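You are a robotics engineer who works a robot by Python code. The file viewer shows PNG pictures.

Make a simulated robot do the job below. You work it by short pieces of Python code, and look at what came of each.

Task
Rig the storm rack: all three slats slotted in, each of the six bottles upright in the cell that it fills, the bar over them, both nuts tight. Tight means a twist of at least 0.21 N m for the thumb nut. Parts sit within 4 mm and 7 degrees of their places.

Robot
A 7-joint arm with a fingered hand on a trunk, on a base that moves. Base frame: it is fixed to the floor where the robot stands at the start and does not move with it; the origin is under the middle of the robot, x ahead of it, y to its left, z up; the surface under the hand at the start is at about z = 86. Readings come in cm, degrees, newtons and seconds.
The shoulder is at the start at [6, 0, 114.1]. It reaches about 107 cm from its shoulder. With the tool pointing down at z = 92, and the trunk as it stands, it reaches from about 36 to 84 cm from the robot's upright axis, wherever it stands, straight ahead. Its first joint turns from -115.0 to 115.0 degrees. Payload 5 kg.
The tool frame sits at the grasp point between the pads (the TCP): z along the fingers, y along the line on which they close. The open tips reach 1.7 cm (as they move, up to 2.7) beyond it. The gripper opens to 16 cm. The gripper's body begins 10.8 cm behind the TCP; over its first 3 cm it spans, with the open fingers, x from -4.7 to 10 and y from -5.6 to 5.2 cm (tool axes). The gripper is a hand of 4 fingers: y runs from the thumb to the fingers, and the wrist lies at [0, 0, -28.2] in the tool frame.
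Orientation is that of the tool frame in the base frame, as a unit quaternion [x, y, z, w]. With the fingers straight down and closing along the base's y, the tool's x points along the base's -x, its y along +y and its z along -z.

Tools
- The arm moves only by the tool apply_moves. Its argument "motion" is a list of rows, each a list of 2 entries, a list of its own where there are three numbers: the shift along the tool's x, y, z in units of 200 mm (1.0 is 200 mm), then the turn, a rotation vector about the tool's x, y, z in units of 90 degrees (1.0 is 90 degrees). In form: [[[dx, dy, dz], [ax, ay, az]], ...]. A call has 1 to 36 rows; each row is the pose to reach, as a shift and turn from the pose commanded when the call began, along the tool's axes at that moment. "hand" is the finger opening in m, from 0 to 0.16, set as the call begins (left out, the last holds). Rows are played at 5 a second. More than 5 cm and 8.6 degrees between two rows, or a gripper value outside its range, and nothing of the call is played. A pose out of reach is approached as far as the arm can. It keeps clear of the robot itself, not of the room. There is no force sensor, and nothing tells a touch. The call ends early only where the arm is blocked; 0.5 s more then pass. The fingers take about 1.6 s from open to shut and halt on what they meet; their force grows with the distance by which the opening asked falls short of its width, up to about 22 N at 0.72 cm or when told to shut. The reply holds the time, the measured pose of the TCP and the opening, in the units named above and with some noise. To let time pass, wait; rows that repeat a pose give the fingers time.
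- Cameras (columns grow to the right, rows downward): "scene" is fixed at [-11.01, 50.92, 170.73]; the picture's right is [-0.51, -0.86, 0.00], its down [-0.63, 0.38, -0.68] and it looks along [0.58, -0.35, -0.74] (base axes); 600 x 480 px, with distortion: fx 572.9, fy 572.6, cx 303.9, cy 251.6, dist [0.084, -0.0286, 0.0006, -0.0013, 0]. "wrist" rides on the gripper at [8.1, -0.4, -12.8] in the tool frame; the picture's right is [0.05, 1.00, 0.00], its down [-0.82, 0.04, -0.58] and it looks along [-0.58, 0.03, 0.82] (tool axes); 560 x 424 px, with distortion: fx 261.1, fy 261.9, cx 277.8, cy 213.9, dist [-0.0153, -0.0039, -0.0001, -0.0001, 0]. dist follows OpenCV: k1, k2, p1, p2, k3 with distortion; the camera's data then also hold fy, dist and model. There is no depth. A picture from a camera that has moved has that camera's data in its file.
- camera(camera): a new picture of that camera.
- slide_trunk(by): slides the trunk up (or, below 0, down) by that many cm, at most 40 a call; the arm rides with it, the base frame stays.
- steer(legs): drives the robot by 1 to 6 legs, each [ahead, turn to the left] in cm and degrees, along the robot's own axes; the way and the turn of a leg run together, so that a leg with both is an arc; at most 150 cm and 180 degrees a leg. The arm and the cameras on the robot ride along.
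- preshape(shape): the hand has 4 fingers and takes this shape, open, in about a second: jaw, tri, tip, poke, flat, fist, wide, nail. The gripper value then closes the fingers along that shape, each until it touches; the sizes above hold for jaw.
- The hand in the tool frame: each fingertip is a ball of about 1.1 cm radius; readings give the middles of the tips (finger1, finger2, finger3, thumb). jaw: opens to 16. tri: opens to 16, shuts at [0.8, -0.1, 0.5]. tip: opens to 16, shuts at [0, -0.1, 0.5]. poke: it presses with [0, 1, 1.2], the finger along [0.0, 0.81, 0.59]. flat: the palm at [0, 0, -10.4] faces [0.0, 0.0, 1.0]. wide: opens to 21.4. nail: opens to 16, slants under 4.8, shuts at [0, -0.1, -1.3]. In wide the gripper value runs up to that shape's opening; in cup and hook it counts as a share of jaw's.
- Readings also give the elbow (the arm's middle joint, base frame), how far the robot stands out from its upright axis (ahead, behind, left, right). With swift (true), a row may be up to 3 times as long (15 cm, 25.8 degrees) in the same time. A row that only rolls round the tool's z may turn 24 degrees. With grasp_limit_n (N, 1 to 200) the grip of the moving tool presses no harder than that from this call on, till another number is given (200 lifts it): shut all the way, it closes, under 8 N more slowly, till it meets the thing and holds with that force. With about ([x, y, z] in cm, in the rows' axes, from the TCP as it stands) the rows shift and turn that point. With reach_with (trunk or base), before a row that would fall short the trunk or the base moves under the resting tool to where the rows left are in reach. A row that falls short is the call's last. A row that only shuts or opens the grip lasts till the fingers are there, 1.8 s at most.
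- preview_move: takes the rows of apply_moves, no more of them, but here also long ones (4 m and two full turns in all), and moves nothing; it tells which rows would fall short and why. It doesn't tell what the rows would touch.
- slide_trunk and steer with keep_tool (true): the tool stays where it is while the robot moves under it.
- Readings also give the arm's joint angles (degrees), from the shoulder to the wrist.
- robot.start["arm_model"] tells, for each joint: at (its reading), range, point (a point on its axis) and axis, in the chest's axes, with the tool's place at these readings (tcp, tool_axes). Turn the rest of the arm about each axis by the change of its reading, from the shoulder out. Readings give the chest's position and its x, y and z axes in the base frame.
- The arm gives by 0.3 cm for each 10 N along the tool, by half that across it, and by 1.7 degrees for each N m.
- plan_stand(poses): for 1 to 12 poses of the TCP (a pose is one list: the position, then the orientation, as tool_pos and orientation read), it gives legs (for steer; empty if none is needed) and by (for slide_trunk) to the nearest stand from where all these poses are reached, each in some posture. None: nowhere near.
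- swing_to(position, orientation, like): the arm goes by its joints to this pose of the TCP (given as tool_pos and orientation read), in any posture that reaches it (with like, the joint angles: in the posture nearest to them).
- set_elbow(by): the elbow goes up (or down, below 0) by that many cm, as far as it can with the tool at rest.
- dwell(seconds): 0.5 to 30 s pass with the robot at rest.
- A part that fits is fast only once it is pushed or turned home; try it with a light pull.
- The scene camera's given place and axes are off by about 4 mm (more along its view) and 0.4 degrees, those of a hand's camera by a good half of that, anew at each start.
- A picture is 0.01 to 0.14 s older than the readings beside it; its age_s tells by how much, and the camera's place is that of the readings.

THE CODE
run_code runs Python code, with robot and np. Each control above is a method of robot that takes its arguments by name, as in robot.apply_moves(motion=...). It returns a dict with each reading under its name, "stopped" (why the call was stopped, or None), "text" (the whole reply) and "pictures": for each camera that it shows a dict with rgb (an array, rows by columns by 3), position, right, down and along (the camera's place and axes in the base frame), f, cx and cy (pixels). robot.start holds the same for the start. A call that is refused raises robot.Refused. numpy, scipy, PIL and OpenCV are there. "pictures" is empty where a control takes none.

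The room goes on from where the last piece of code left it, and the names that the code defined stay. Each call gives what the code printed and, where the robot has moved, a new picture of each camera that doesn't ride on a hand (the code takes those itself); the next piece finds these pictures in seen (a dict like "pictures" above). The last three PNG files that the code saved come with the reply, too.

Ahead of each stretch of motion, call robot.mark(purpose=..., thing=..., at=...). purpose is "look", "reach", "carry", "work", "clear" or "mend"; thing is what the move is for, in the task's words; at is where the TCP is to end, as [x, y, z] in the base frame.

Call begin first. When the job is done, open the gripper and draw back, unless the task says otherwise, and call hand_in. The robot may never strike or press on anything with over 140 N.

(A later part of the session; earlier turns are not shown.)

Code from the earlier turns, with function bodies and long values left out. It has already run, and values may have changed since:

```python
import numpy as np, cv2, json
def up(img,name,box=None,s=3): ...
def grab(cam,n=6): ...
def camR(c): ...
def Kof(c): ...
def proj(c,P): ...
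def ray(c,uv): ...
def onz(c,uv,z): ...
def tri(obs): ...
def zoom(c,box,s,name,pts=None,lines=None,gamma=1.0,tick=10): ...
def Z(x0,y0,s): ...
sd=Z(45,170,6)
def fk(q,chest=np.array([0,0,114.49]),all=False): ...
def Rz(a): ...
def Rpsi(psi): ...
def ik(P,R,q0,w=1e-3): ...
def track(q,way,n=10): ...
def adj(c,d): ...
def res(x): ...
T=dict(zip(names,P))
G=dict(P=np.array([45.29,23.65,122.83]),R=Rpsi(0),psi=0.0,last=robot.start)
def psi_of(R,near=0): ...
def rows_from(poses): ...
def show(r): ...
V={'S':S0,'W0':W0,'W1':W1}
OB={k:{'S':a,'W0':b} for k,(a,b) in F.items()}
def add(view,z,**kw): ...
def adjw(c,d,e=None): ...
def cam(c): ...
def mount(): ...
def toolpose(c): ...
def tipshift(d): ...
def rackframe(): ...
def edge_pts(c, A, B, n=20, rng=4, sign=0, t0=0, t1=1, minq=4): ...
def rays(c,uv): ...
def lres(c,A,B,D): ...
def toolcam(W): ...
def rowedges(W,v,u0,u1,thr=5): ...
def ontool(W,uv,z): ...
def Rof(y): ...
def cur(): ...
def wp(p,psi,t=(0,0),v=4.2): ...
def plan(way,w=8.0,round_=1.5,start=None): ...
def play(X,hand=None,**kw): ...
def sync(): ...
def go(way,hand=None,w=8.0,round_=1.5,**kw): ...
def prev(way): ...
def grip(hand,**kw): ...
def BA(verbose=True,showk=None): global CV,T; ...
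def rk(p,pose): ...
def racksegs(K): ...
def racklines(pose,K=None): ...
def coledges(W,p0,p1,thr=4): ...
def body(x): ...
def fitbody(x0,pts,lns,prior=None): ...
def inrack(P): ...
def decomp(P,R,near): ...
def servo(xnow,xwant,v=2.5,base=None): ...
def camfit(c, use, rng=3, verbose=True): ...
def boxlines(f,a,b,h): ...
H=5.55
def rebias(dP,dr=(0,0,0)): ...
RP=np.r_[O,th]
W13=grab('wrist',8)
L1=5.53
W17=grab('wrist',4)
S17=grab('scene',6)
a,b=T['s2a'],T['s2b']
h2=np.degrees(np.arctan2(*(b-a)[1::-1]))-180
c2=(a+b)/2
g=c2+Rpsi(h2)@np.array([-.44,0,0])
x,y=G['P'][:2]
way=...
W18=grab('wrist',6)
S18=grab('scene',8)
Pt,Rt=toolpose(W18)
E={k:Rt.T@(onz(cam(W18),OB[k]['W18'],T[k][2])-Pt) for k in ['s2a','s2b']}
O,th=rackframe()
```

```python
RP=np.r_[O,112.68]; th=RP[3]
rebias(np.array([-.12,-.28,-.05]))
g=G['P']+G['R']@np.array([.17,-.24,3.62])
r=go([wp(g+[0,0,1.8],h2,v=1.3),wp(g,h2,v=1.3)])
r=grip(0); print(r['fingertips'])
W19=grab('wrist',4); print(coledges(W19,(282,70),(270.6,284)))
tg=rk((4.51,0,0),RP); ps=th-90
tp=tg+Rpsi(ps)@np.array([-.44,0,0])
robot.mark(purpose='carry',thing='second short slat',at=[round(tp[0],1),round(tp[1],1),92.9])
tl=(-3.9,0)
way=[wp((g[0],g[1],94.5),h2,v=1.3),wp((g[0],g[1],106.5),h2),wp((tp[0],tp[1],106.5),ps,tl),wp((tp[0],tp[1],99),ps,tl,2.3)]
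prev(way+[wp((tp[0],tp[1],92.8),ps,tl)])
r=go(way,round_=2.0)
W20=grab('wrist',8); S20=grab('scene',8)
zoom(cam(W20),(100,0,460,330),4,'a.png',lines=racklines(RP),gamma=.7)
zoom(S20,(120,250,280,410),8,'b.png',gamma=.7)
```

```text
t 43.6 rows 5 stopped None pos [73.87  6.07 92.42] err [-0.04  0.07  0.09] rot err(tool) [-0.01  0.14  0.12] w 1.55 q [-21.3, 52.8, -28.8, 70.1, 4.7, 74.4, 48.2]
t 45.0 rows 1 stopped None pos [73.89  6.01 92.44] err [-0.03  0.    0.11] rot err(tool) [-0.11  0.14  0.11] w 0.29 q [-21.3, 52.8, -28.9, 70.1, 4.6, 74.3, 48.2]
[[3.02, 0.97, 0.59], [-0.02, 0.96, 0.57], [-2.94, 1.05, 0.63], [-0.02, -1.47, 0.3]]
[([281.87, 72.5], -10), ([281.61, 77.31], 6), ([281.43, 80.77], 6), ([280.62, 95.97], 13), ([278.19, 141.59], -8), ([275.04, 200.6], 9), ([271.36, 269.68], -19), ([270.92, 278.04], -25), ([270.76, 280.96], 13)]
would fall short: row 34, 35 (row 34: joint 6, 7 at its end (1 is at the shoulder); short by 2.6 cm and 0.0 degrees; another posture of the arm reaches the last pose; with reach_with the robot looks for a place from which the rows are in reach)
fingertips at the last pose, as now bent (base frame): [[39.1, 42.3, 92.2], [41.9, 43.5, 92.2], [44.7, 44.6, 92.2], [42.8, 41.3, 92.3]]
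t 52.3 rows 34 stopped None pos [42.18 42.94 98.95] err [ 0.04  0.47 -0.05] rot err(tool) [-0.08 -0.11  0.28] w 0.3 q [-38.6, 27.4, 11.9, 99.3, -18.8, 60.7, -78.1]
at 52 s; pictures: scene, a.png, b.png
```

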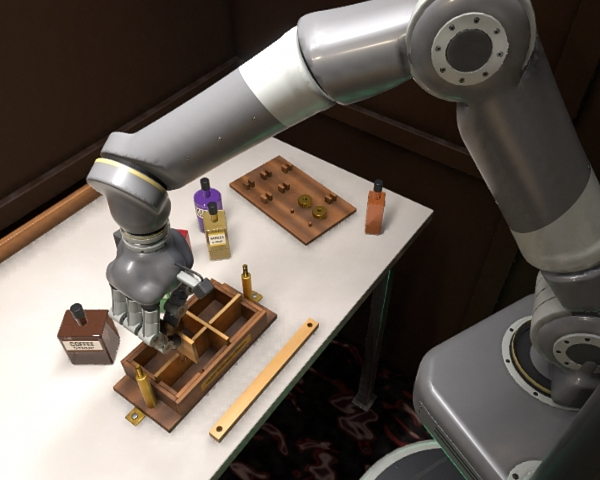

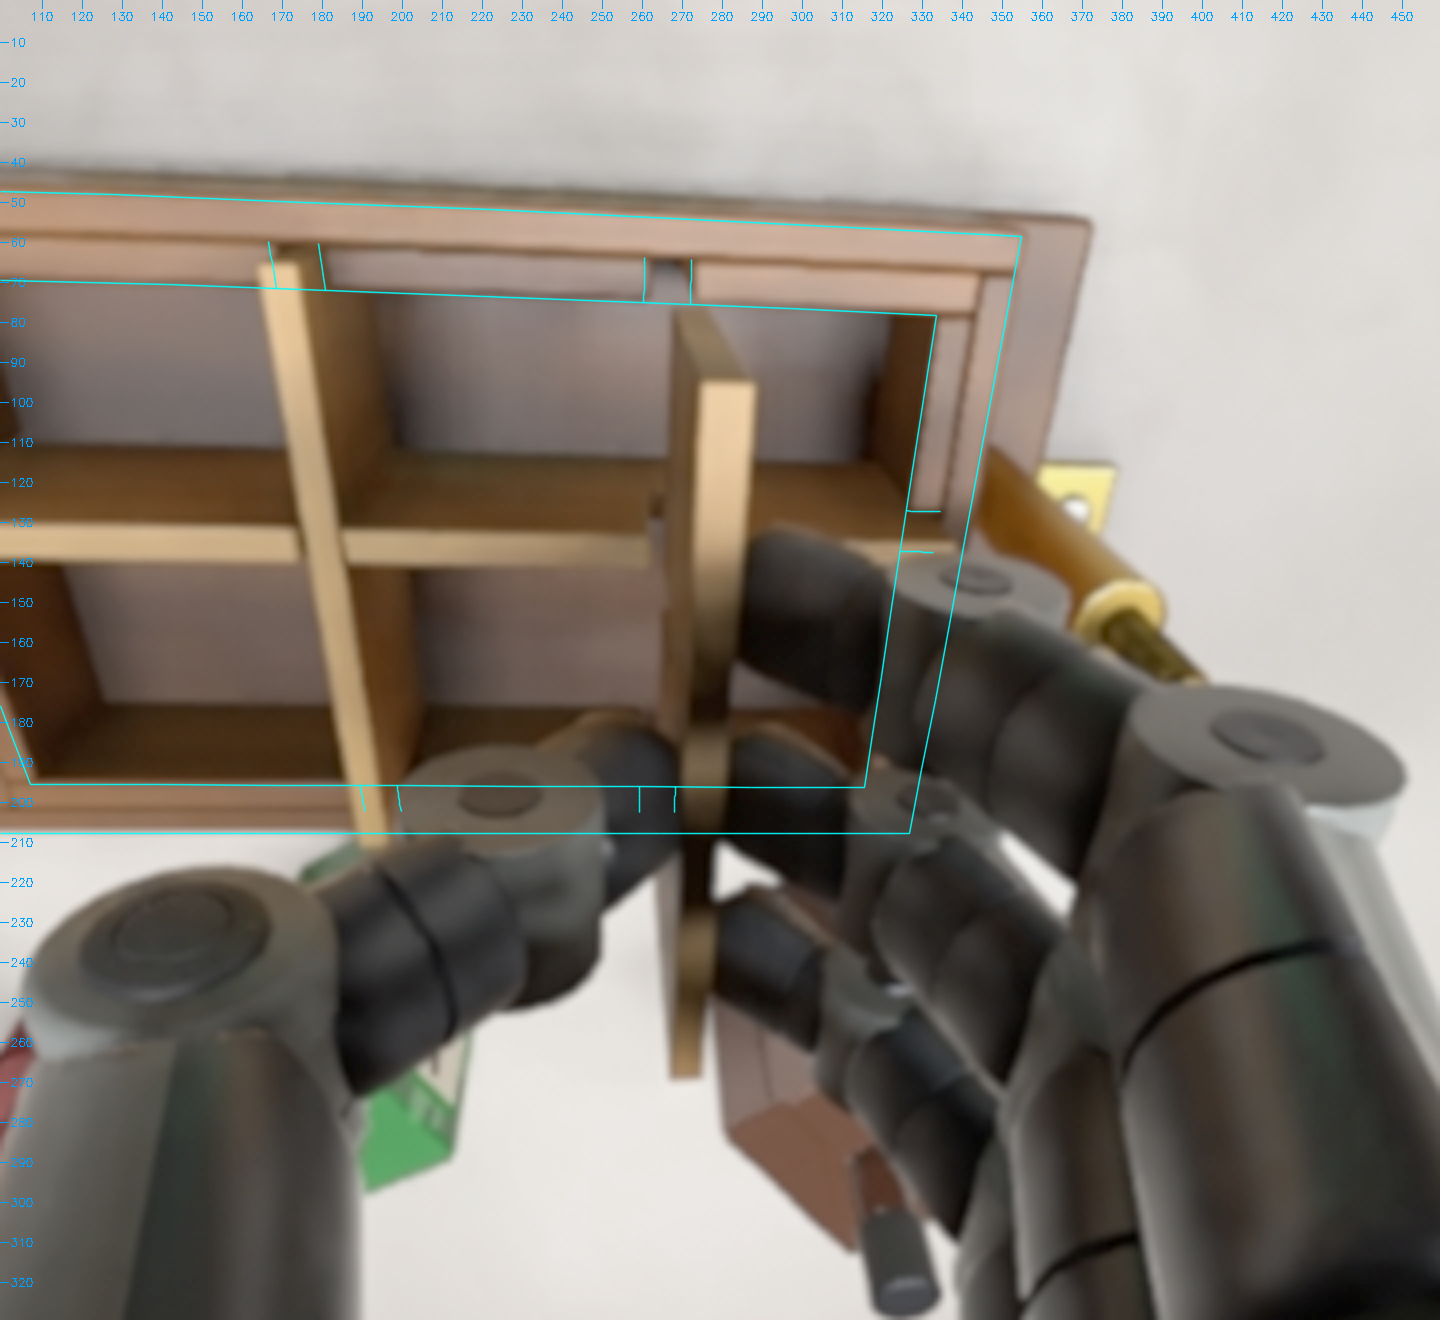

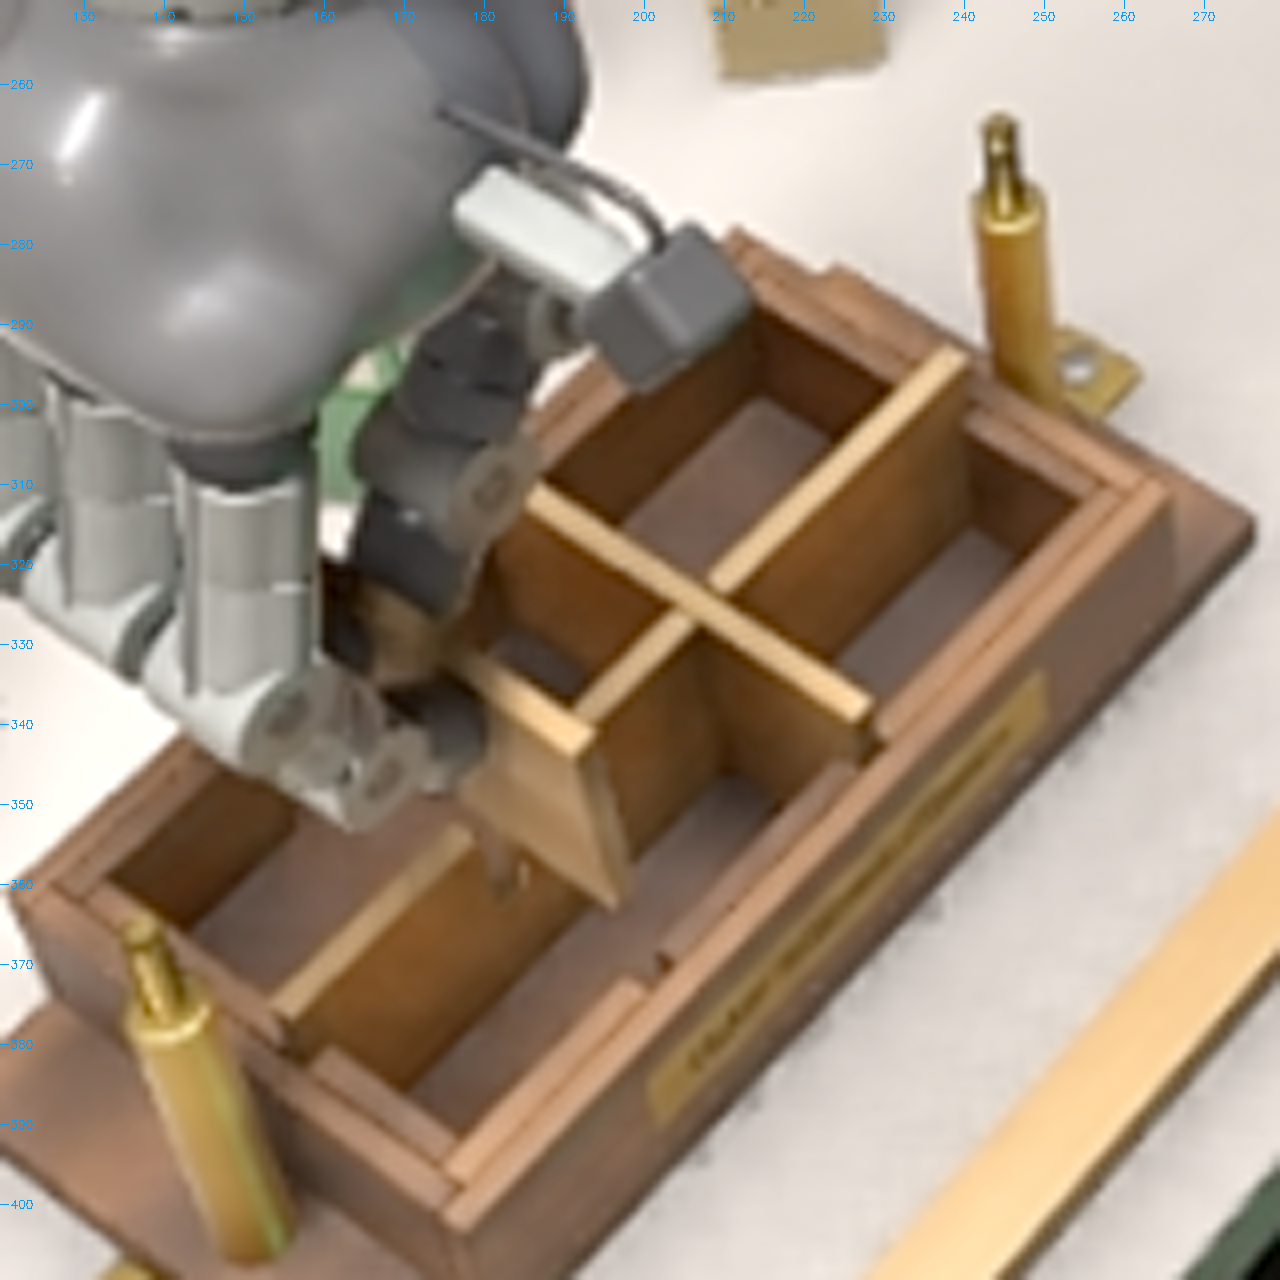

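```python
use={'iN':(.8,.97,5),'iN_':(.47,.68,5),'iL':(.68,.96,4),'oL':(.65,.96,4),'oN':(.1,.97,10),'oF':(.1,.33,4),'iF':(.05,.33,5),
     'sN2a':(.3,.7,3),'sN2b':(.3,.7,3)}
c20=camfit(cam(W20),use)
for v in [70,80,88,100,110,125,160,218,240,262]: print(v,[(float(u),g) for u,g in rowedges(W20,v,255,295,3)])
print(coledges(W20,(282,85),(270.6,284)))
print(coledges(W20,(271.5,60),(273,85),2))
zoom(c20,(240,50,310,120),14,'a.png',gamma=.7,tick=5)
prev([wp(G['P']+[0,0,-6.3],G['psi'],G['t'])])
```

```text
camfit [ 0.09 -0.05  0.05 -0.   -0.   -0.09 -0.01 -0.03  0.    0.03  0.02]
   iN [-0.4 -0.2 -0.3  0.1  0.5]
   iN_ [ 0.3 -0.1 -0.5 -0.2 -0.7]
   iL [ 0.   0.1  0.  -0.1]
   oL [ 0.4 -0.7 -0.6  0.5]
   oN [ 0.3  0.2  0.3  0.4  0.  -0.1  0.1  0.1  0.1 -0.1]
   oF [0.4 0.4 0.4 0.4]
   iF [-0.3 -0.2 -0.2 -0.3 -0.4]
   sN2a [ 1.3 -0.3 -0.2]
   sN2b [ 0.3  0.  -0.2]
70 [(260.93, -13), (270.9, -14), (273.71, 29)]
80 [(267.05, -19), (269.89, 8), (278.34, 8)]
88 [(267.03, -18), (272.54, 6), (282.93, 5)]
100 [(266.7, -15), (274.71, 43), (287.94, -41)]
110 [(266.44, -11), (274.01, 43), (287.35, -39)]
125 [(261.97, -5), (265.95, 5), (273.55, 36), (286.14, -38)]
160 [(264.81, -13), (272.23, -5), (283.57, -7)]
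218 [(261.15, 15), (269.52, -21), (278.58, 61), (292.75, -34)]
240 [(264.63, -33), (267.9, -15), (277.85, -15)]
262 [(266.64, -44), (275.14, 41), (278.4, -36), (288.82, -3), (291.33, 7)]
[([281.88, 87.01], -4), ([281.41, 95.25], 36), ([278.86, 139.79], -8), ([278.28, 149.99], -4), ([276.37, 183.22], 6), ([275.6, 196.64], -5), ([273.7, 229.84], 7), ([273.07, 240.93], -4), ([272.34, 253.63], 4), ([272.19, 256.27], 4), ([271.81, 262.91], 4), ([271.73, 264.26], 4), ([271.44, 269.37], 41)]
[([271.69, 63.13], -35), ([271.91, 66.77], 7), ([272.09, 69.78], 7), ([272.47, 76.21], -7)]
every row is in reach
fingertips at the last pose, as now bent (base frame): [[39.1, 42.3, 92.1], [41.9, 43.5, 92.1], [44.7, 44.6, 92.1], [42.8, 41.3, 92.2]]
at 52 s; pictures: scene, a.png
```

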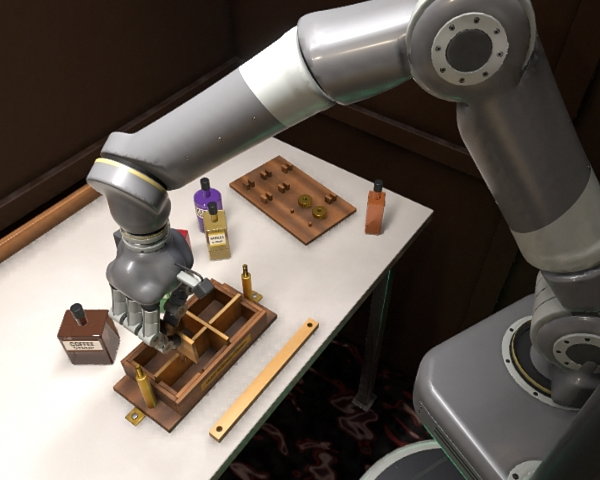

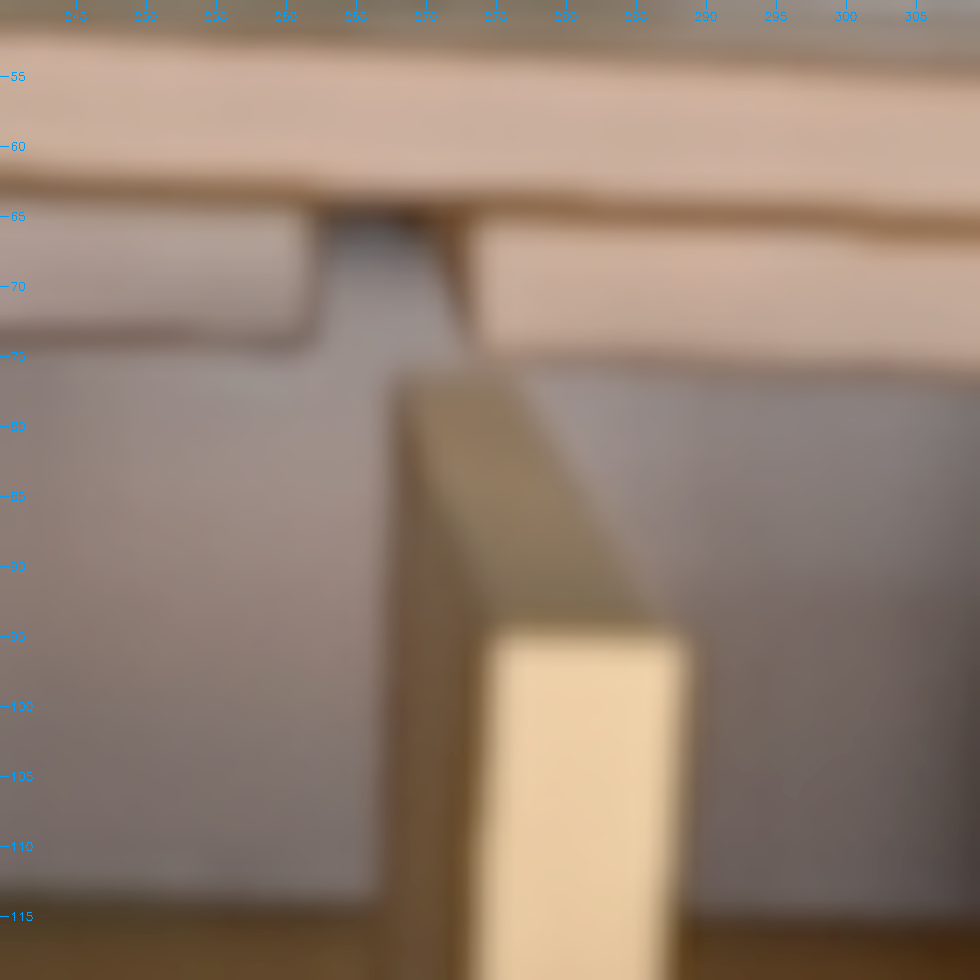

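```python
cS=cam(S20); z8=Z(120,250,8)
def slat2pts(c): return [(c,(L1,0,0),(281.6,95.25),.4),(c,(-L1,0,0),(270.9,269.37),.4),(c,(L1,0,-H),(271.9,76.2),.5)]
def slat2lns(c): return [(c,(-L1,.3,0),(L1,.3,0),[(274.71,100),(274.01,110),(273.3,125),(267.9,240),(266.9,262)],.4),
     (c,(-L1,-.3,0),(L1,-.3,0),[(287.94,100),(287.35,110),(286.14,125),(278.58,218),(275.14,262)],.4),
     (c,(-L1,.3,-H),(L1,.3,-H),[(267.3,80),(267.1,88),(266.7,100),(266.44,110),(265.95,125),(264.81,160)],.5)]
xs=fitbody([4.5,0,8,90,0,0],slat2pts(c20)+[(cS,(L1,0,0),z8(587,744),.5),(cS,(L1,-.3,-H),z8(614,910),.5)],slat2lns(c20))
f,Rl,tl_=body(xs); print('bottom ends',inrack(f([(-L1,0,-H),(L1,0,-H)])))
print('slotN2',inrack(onz(c20,(267.4,70),RP[2])),'seam',inrack(onz(c20,(267.4,63.9),RP[2])))
```

```text
fit [ 4.76 -0.29  8.3  89.25  0.07  1.29] sd [0.01 0.02 0.05 0.11 0.27 0.16] res [-0.  -0.2 -0.4 -0.2  0.8  0.2 -1.5 -0.4  0.1 -0.   0.3 -0.2 -0.2  0.3  0.5 -0.1  0.3  0.2 -1.  -1.2 -0.   0.1  0.1  0.2  0.2  0.2]
bottom ends [[ 4.56 -5.82  2.76]
 [ 4.7   5.24  2.74]]
slotN2 [4.5  5.25 0.  ] seam [4.49 5.63 0.  ]
at 52 s; pictures: none, as the robot has not moved
```

```python
b0=cur()
y1=servo(xs,[4.5,-.03,7.4,90,0,0],.7,b0); y2=servo(xs,[4.5,-.03,6.0,90,0,0],.7,b0)
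r=go([y1,y2],round_=1.0)
W21=grab('wrist',8); S21=grab('scene',8)
c21=camfit(cam(W21),use)
for v in [70,80,88,100,110,125,160,218,240,262]: print(v,[(float(u),g) for u,g in rowedges(W21,v,255,295,3)])
print(coledges(W21,(282,85),(270.6,284)))
print(coledges(W21,(271.5,60),(273,85),2))
zoom(c21,(240,50,310,120),14,'a.png',gamma=.7,tick=5)
zoom(S21,(140,310,250,410),10,'c.png',gamma=.7)
```

```text
t 53.7 rows 5 stopped None pos [42.01 42.35 96.69] err [ 0.01  0.21 -0.  ] rot err(tool) [ 0.17 -0.05  0.16] w 0.3 q [-37.2, 28.7, 12.6, 101.4, -16.9, 56.6, -78.9]
camfit [ 0.08 -0.02  0.12  0.01 -0.   -0.02 -0.03 -0.01 -0.03  0.04 -0.02]
   iN [-0.4 -0.2  0.1  0.4  0.3]
   iN_ [ 0.2 -0.3 -0.5 -0.4  1.2]
   iL [-0.1 -0.   0.1 -0.2]
   oL [ 0.3 -0.8 -0.6  0.4]
   oN [ 0.1  0.1  0.1  0.1  0.1 -0.2  0.  -0.1 -0.  -0.1]
   oF [ 0.9 -1. ]
   iF [ 0.   0.1  0.2 -0.  -0.1]
   sN2a [ 0.9  0.4 -2.3]
   sN2b [ 0.2  0.1 -0.2]
70 []
80 [(266.84, -9), (269.31, 10), (281.21, 29)]
88 [(266.91, -16), (272.64, 7), (282.98, 3), (285.54, -3)]
100 [(266.63, -14), (274.73, 44), (288.01, -42)]
110 [(266.34, -10), (274.04, 42), (287.37, -39)]
125 [(265.5, -3), (273.56, 36), (286.17, -36)]
160 [(265.04, -9), (268.03, 4), (272.25, -7), (283.22, -4)]
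218 [(262.67, 9), (269.41, -16), (278.82, 16), (292.67, -6)]
240 [(264.67, -41), (267.86, -17), (277.84, -14)]
262 [(266.67, -44), (275.09, 24), (278.28, -30), (290.04, 12)]
[([281.95, 85.94], -7), ([281.41, 95.28], 35), ([279.09, 135.8], -6), ([278.85, 139.9], -5), ([278.31, 149.48], -5), ([278.04, 154.05], -4), ([276.45, 181.84], 8), ([275.67, 195.46], -6), ([273.72, 229.51], 8), ([273.14, 239.62], -5), ([271.77, 263.56], 6), ([271.44, 269.4], 37)]
[([271.69, 63.19], 26), ([272.3, 73.36], -30), ([272.52, 76.93], 7)]
at 54 s; pictures: scene, a.png, c.png
```

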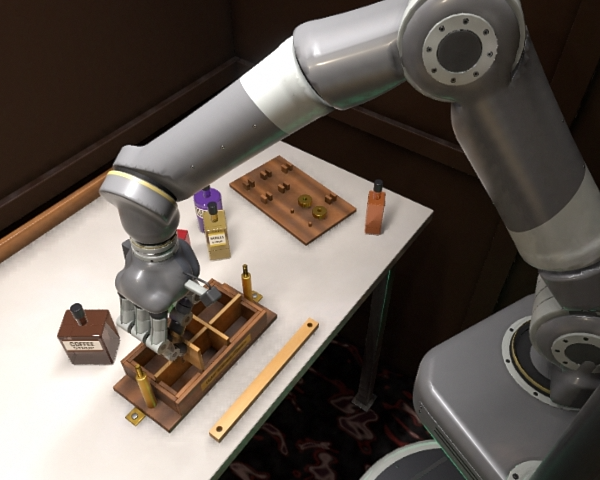

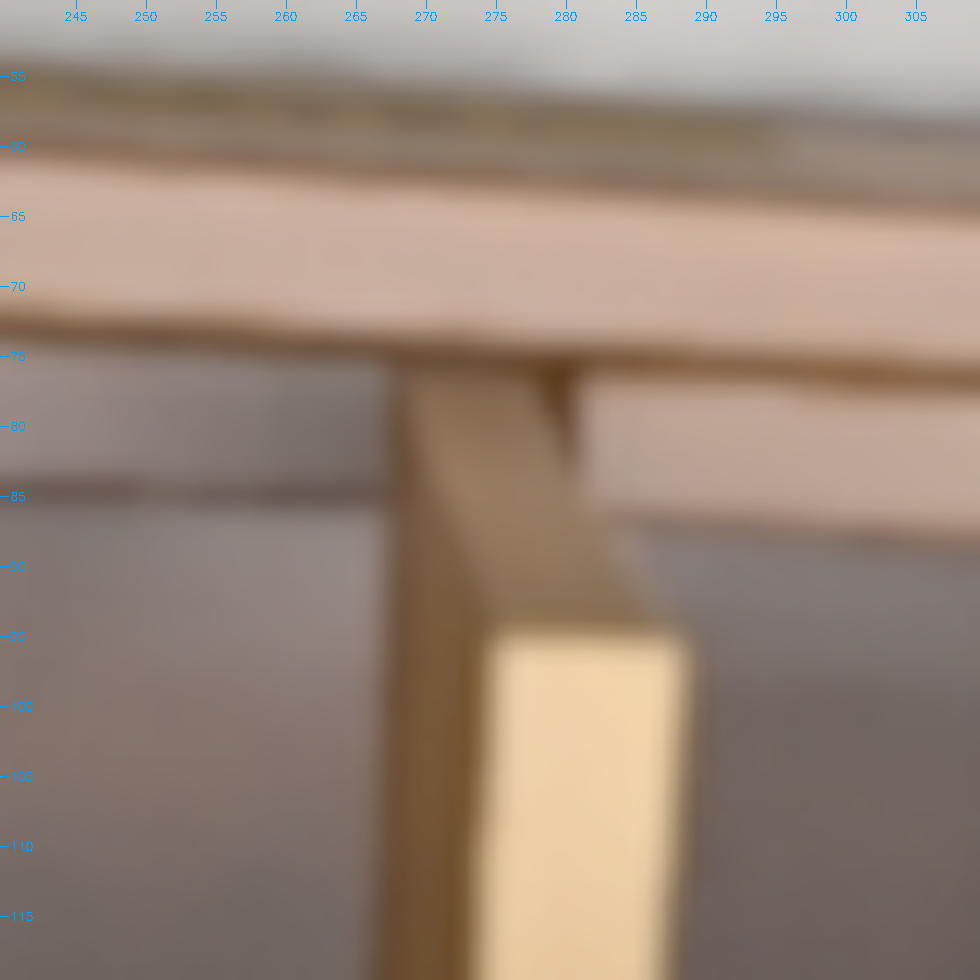

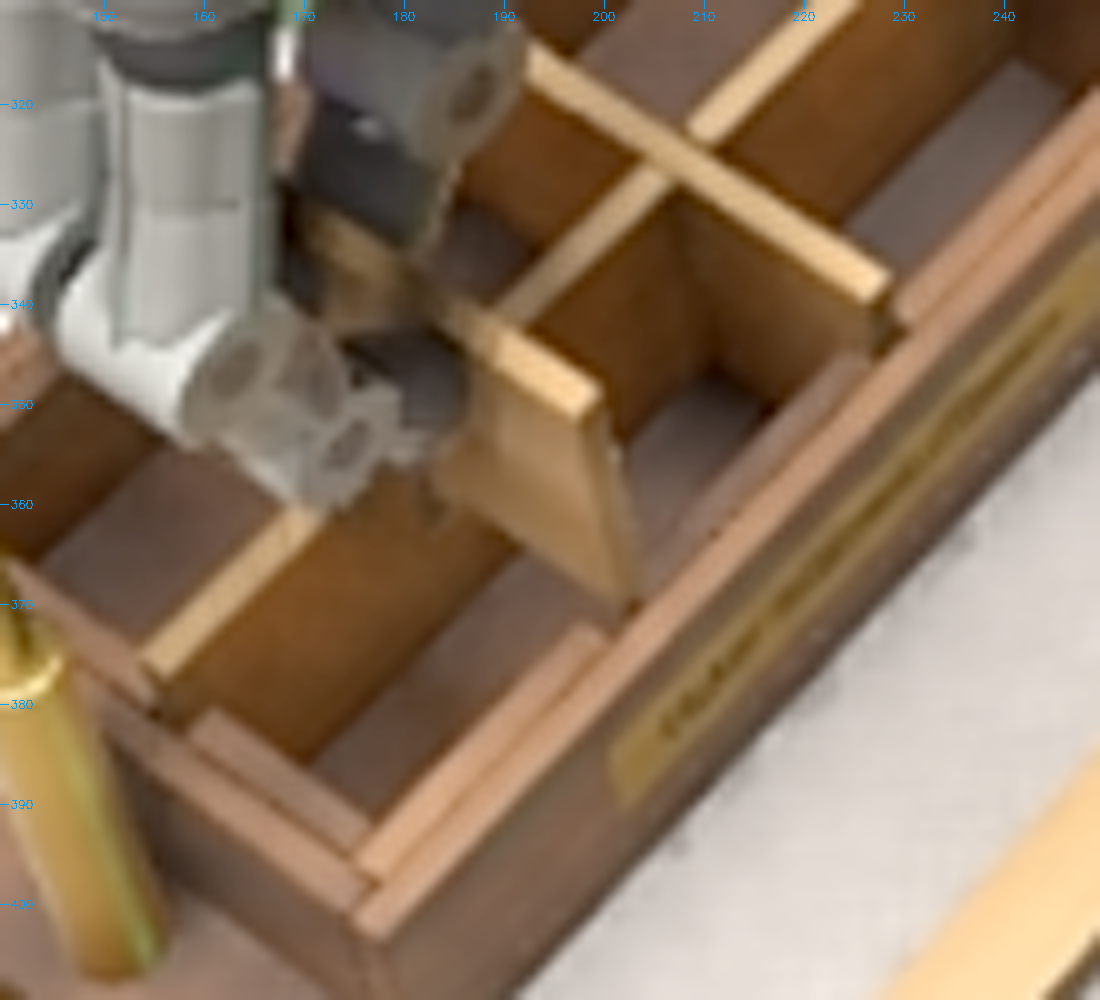

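```python
cS=cam(S21); z10=Z(140,310,10)
xs=fitbody([4.5,0,6,90,0,0],slat2pts(c21)+[(cS,(L1,0,0),z10(591,404),.5)],slat2lns(c21))
f,Rl,tl_=body(xs); print('bottom ends',inrack(f([(-L1,0,-H),(L1,0,-H)])))
print('slotN2',inrack(onz(c21,(274.2,80),RP[2])),'seam',inrack(onz(c21,(274,74.9),RP[2])))
```

```text
fit [ 4.31  0.09  6.09 90.18  0.01  0.26] sd [0.01 0.02 0.05 0.11 0.31 0.17] res [ 0.  -0.2 -0.4 -0.3  0.8  0.4 -0.1 -1.2  0.2 -0.3 -0.2  0.3  0.5 -0.1  0.3  0.2 -1.  -1.2 -0.   0.1  0.1  0.2  0.2  0.2]
bottom ends [[ 4.3  -5.44  0.54]
 [ 4.26  5.62  0.54]]
slotN2 [4.44 5.35 0.  ] seam [4.41 5.64 0.  ]
at 54 s; pictures: none, as the robot has not moved
```

```python
b0=cur(); xs0=xs.copy()
y1=servo(xs0,[4.44,-.02,5.9,90.05,0,0],.3,b0); y2=servo(xs0,[4.44,-.02,4.8,90.05,0,0],.5,b0)
r=go([y1,y2],round_=.8)
W22=grab('wrist',6); S22=grab('scene',6)
print(coledges(W22,(282,85),(270.6,284)))
for v in [88,100,125,262]: print(v,[(float(u),g) for u,g in rowedges(W22,v,255,295,3)])
c22=camfit(cam(W22),use,verbose=False)
xs=fitbody([4.5,0,4.8,90,0,0],slat2pts(c22),slat2lns(c22))
zoom(W22,(240,50,310,120),10,'a.png',gamma=.7,tick=5)
zoom(S22,(140,310,250,410),10,'c.png',gamma=.7)
```

```text
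t 54.8 rows 4 stopped None pos [42.17 42.49 95.47] err [0.13 0.18 0.07] rot err(tool) [ 0.41 -0.05 -0.06] w 0.18 q [-37.2, 29.9, 12.6, 101.7, -16.7, 54.8, -78.4]
[([281.42, 95.04], 33), ([279.03, 136.76], -6), ([278.82, 140.53], -6), ([278.34, 148.95], -5), ([278.06, 153.83], -4), ([276.42, 182.4], 7), ([275.7, 194.96], -6), ([273.68, 230.19], 7), ([273.11, 240.2], -6), ([271.76, 263.78], 6), ([271.43, 269.44], 33)]
88 [(268.8, -11), (273.19, 11), (283.17, 3)]
100 [(268.7, -14), (274.76, 45), (288.02, -40)]
125 [(267.52, -7), (273.43, 38), (286.03, -37)]
262 [(265.9, -48), (274.57, 28), (278.07, -37)]
fit [ 4.37 -0.06  4.81 90.26 -0.09  0.23] sd [0.01 0.02 0.05 0.11 0.29 0.17] res [-0.   0.  -0.4 -0.1  0.8  0.   0.3 -0.2 -0.2  0.3  0.5 -0.1  0.3  0.2 -1.  -1.2 -0.   0.1  0.1  0.2  0.2  0.2]
at 55 s; pictures: scene, a.png, c.png
```

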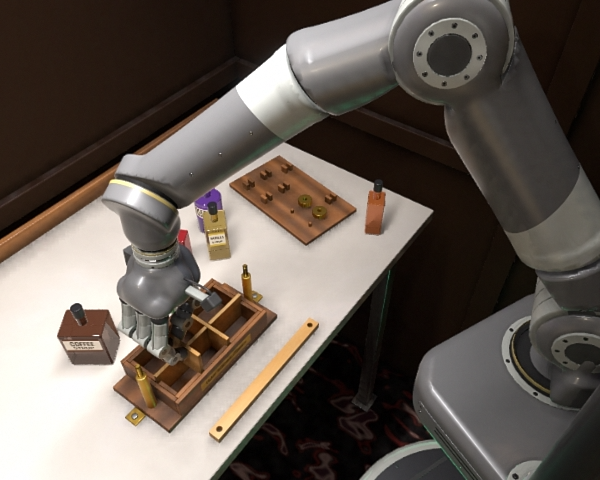

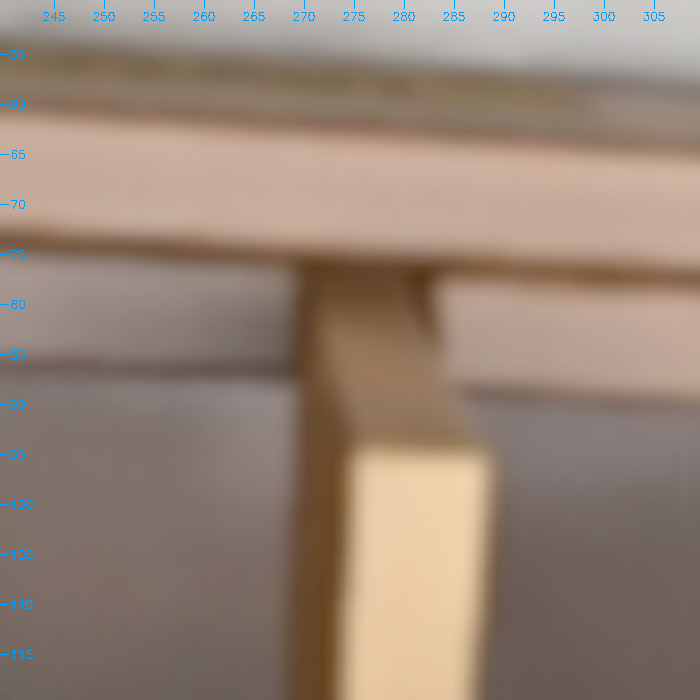

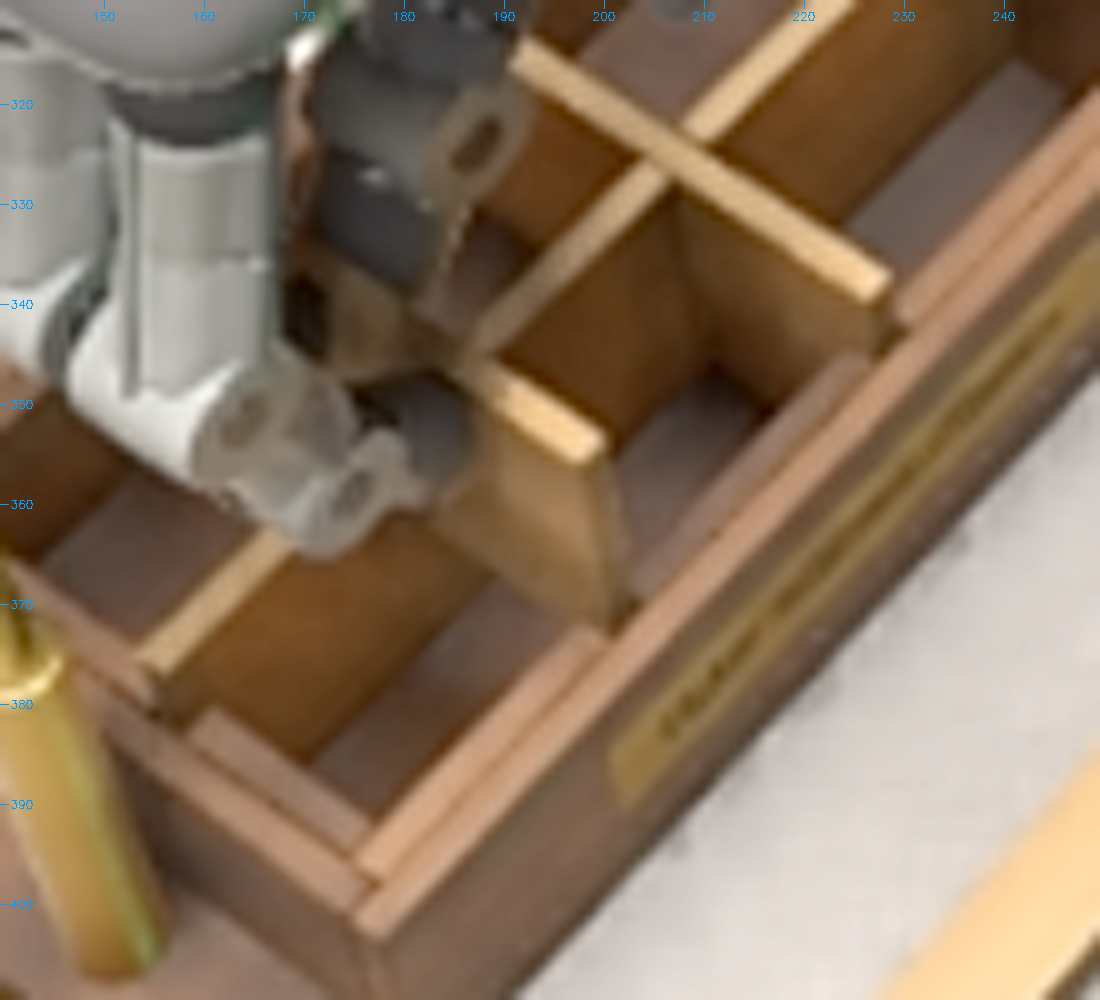

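```python
b0=cur(); xn=xs.copy(); xn[4]=0
y1=servo(xn,[4.48,-.02,3.8,90.05,0,-.3],.6,b0); y2=servo(xn,[4.48,-.02,2.05,90.05,0,-.3],.8,b0)
r=go([y1,y2],round_=1.0)
W23=grab('wrist',4); e=coledges(W23,(282,85),(270.6,284)); print(e[0],e[-1])
if abs(e[0][0][1]-95.2)<1.5:
    robot.mark(purpose='clear',thing='second short slat',at=[42,42.4,103])
    r=grip(1.5)
S23=grab('scene',8); W24=grab('wrist',4)
zoom(W24,(150,40,400,300),4,'a.png',gamma=.7)
zoom(cam(S23),(140,310,250,410),10,'c.png',gamma=.7,lines=boxlines(body([4.5,0,1.5,90,0,0])[0],L1,.3,H))
```

```text
t 56.2 rows 5 stopped None pos [42.09 42.61 92.85] err [0.12 0.21 0.2 ] rot err(tool) [ 0.24 -0.05  0.21] w 0.18 q [-37.0, 32.3, 12.7, 102.6, -15.5, 50.5, -76.9]
([281.93, 86.23], 4) ([271.45, 269.18], 32)
at 56 s; pictures: scene, a.png, c.png
```

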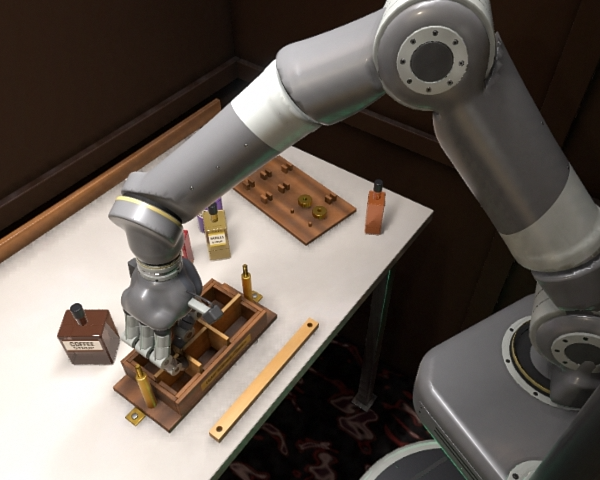

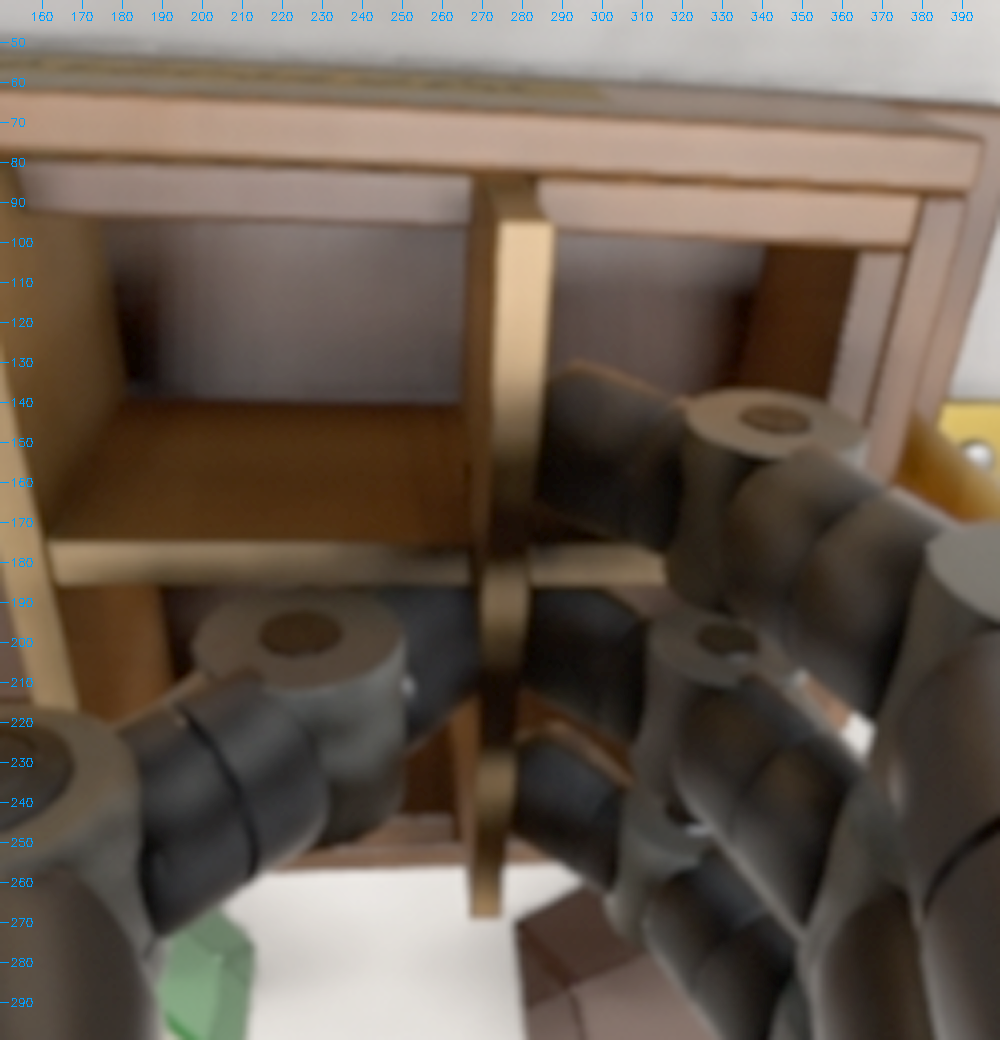

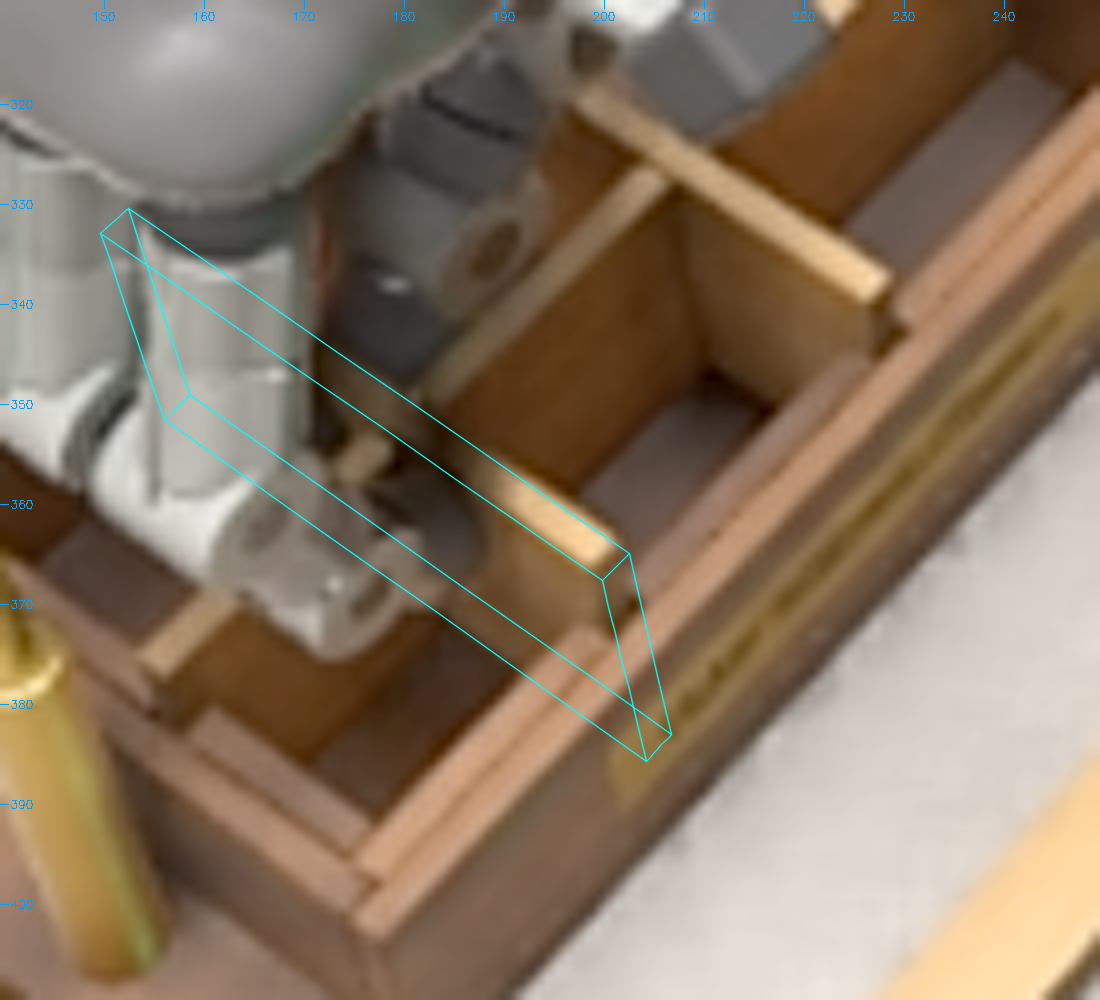

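```python
rebias(np.array([.1,.2,.1]),(.2,-.05,.1))
robot.mark(purpose='clear',thing='second short slat',at=[42,42.6,103])
r=grip(1.5)
S24=grab('scene',10)
zoom(cam(S24),(140,310,250,410),8,'c.png',gamma=.7,lines=boxlines(body([4.5,0,1.5,90,0,0])[0],L1,.3,H))
ZT=86.03; HB=8.3; HC=12.27
BT={'coffee':[52.7,52.9,57.5,6.75,5.2],'mint':[56.2,39.9,54.5,5.25,3.1],'cherry':[64.6,34.1,53,6.75,3.0],'vanilla':[63,25,69,4.0,5.15],'orange':[52.8,-4.9,140,3.95,3.15]}
cS=cam(S18)
BT['coffee'][:2]=onz(cS,sd(187,822),ZT+HC)[:2]; BT['vanilla'][:2]=onz(cS,Z(140,130,8)(578,594),ZT+HC)[:2]
for k,n in dict(mint='capM',cherry='capC',orange='capO').items(): BT[k][:2]=T[n][:2]
def botframe(b): return lambda p:np.array(p,float)@Rz(b[2]).T+[b[0],b[1],ZT+HC]
def botlines(f,w,d):
    ln=boxlines(lambda p:f(np.array(p)+[0,0,HB-HC]),w/2,d/2,HB)
    cir=[f((.88*np.cos(a),.88*np.sin(a),0)) for a in np.linspace(0,2*np.pi,13)]
    return ln+list(zip(cir[:-1],cir[1:]))
ln=sum([botlines(botframe(b),b[3],b[4]) for b in BT.values()],[])
print(BT,T['capP'],T['tabFar'],T['chb'],T['mintb'],T['ch1'],T['capM'])
zoom(cS,(45,170,250,380),7,'a.png',lines=ln,gamma=.7)
zoom(cS,(350,170,400,245),12,'b.png',lines=ln,gamma=.7)
```

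```text
t 57.4 rows 1 stopped None pos [42.09 42.64 92.83] err [0.02 0.04 0.08] rot err(tool) [-0.01 -0.05  0.16] w 1.54 q [-37.0, 32.3, 12.7, 102.6, -15.5, 50.4, -76.8]
{'coffee': [np.float64(53.03271283720814), np.float64(53.07935981291812), 57.5, 6.75, 5.2], 'mint': [np.float64(56.16938013000435), np.float64(39.906322561533564), 54.5, 5.25, 3.1], 'cherry': [np.float64(64.53773012158663), np.float64(34.0654552917), 53, 6.75, 3.0], 'vanilla': [np.float64(63.67159506807914), np.float64(24.999991370646313), 69, 4.0, 5.15], 'orange': [np.float64(52.76062168257344), np.float64(-5.11312938055014), 140, 3.95, 3.15]} [70.47 23.4  98.38] [106.31   3.79  86.04] [61.32 32.39 86.04] [53.43 38.9  86.04] [61.29 32.29 94.4 ] [56.17 39.91 98.36]
at 57 s; pictures: scene, c.png, a.png, b.png
```

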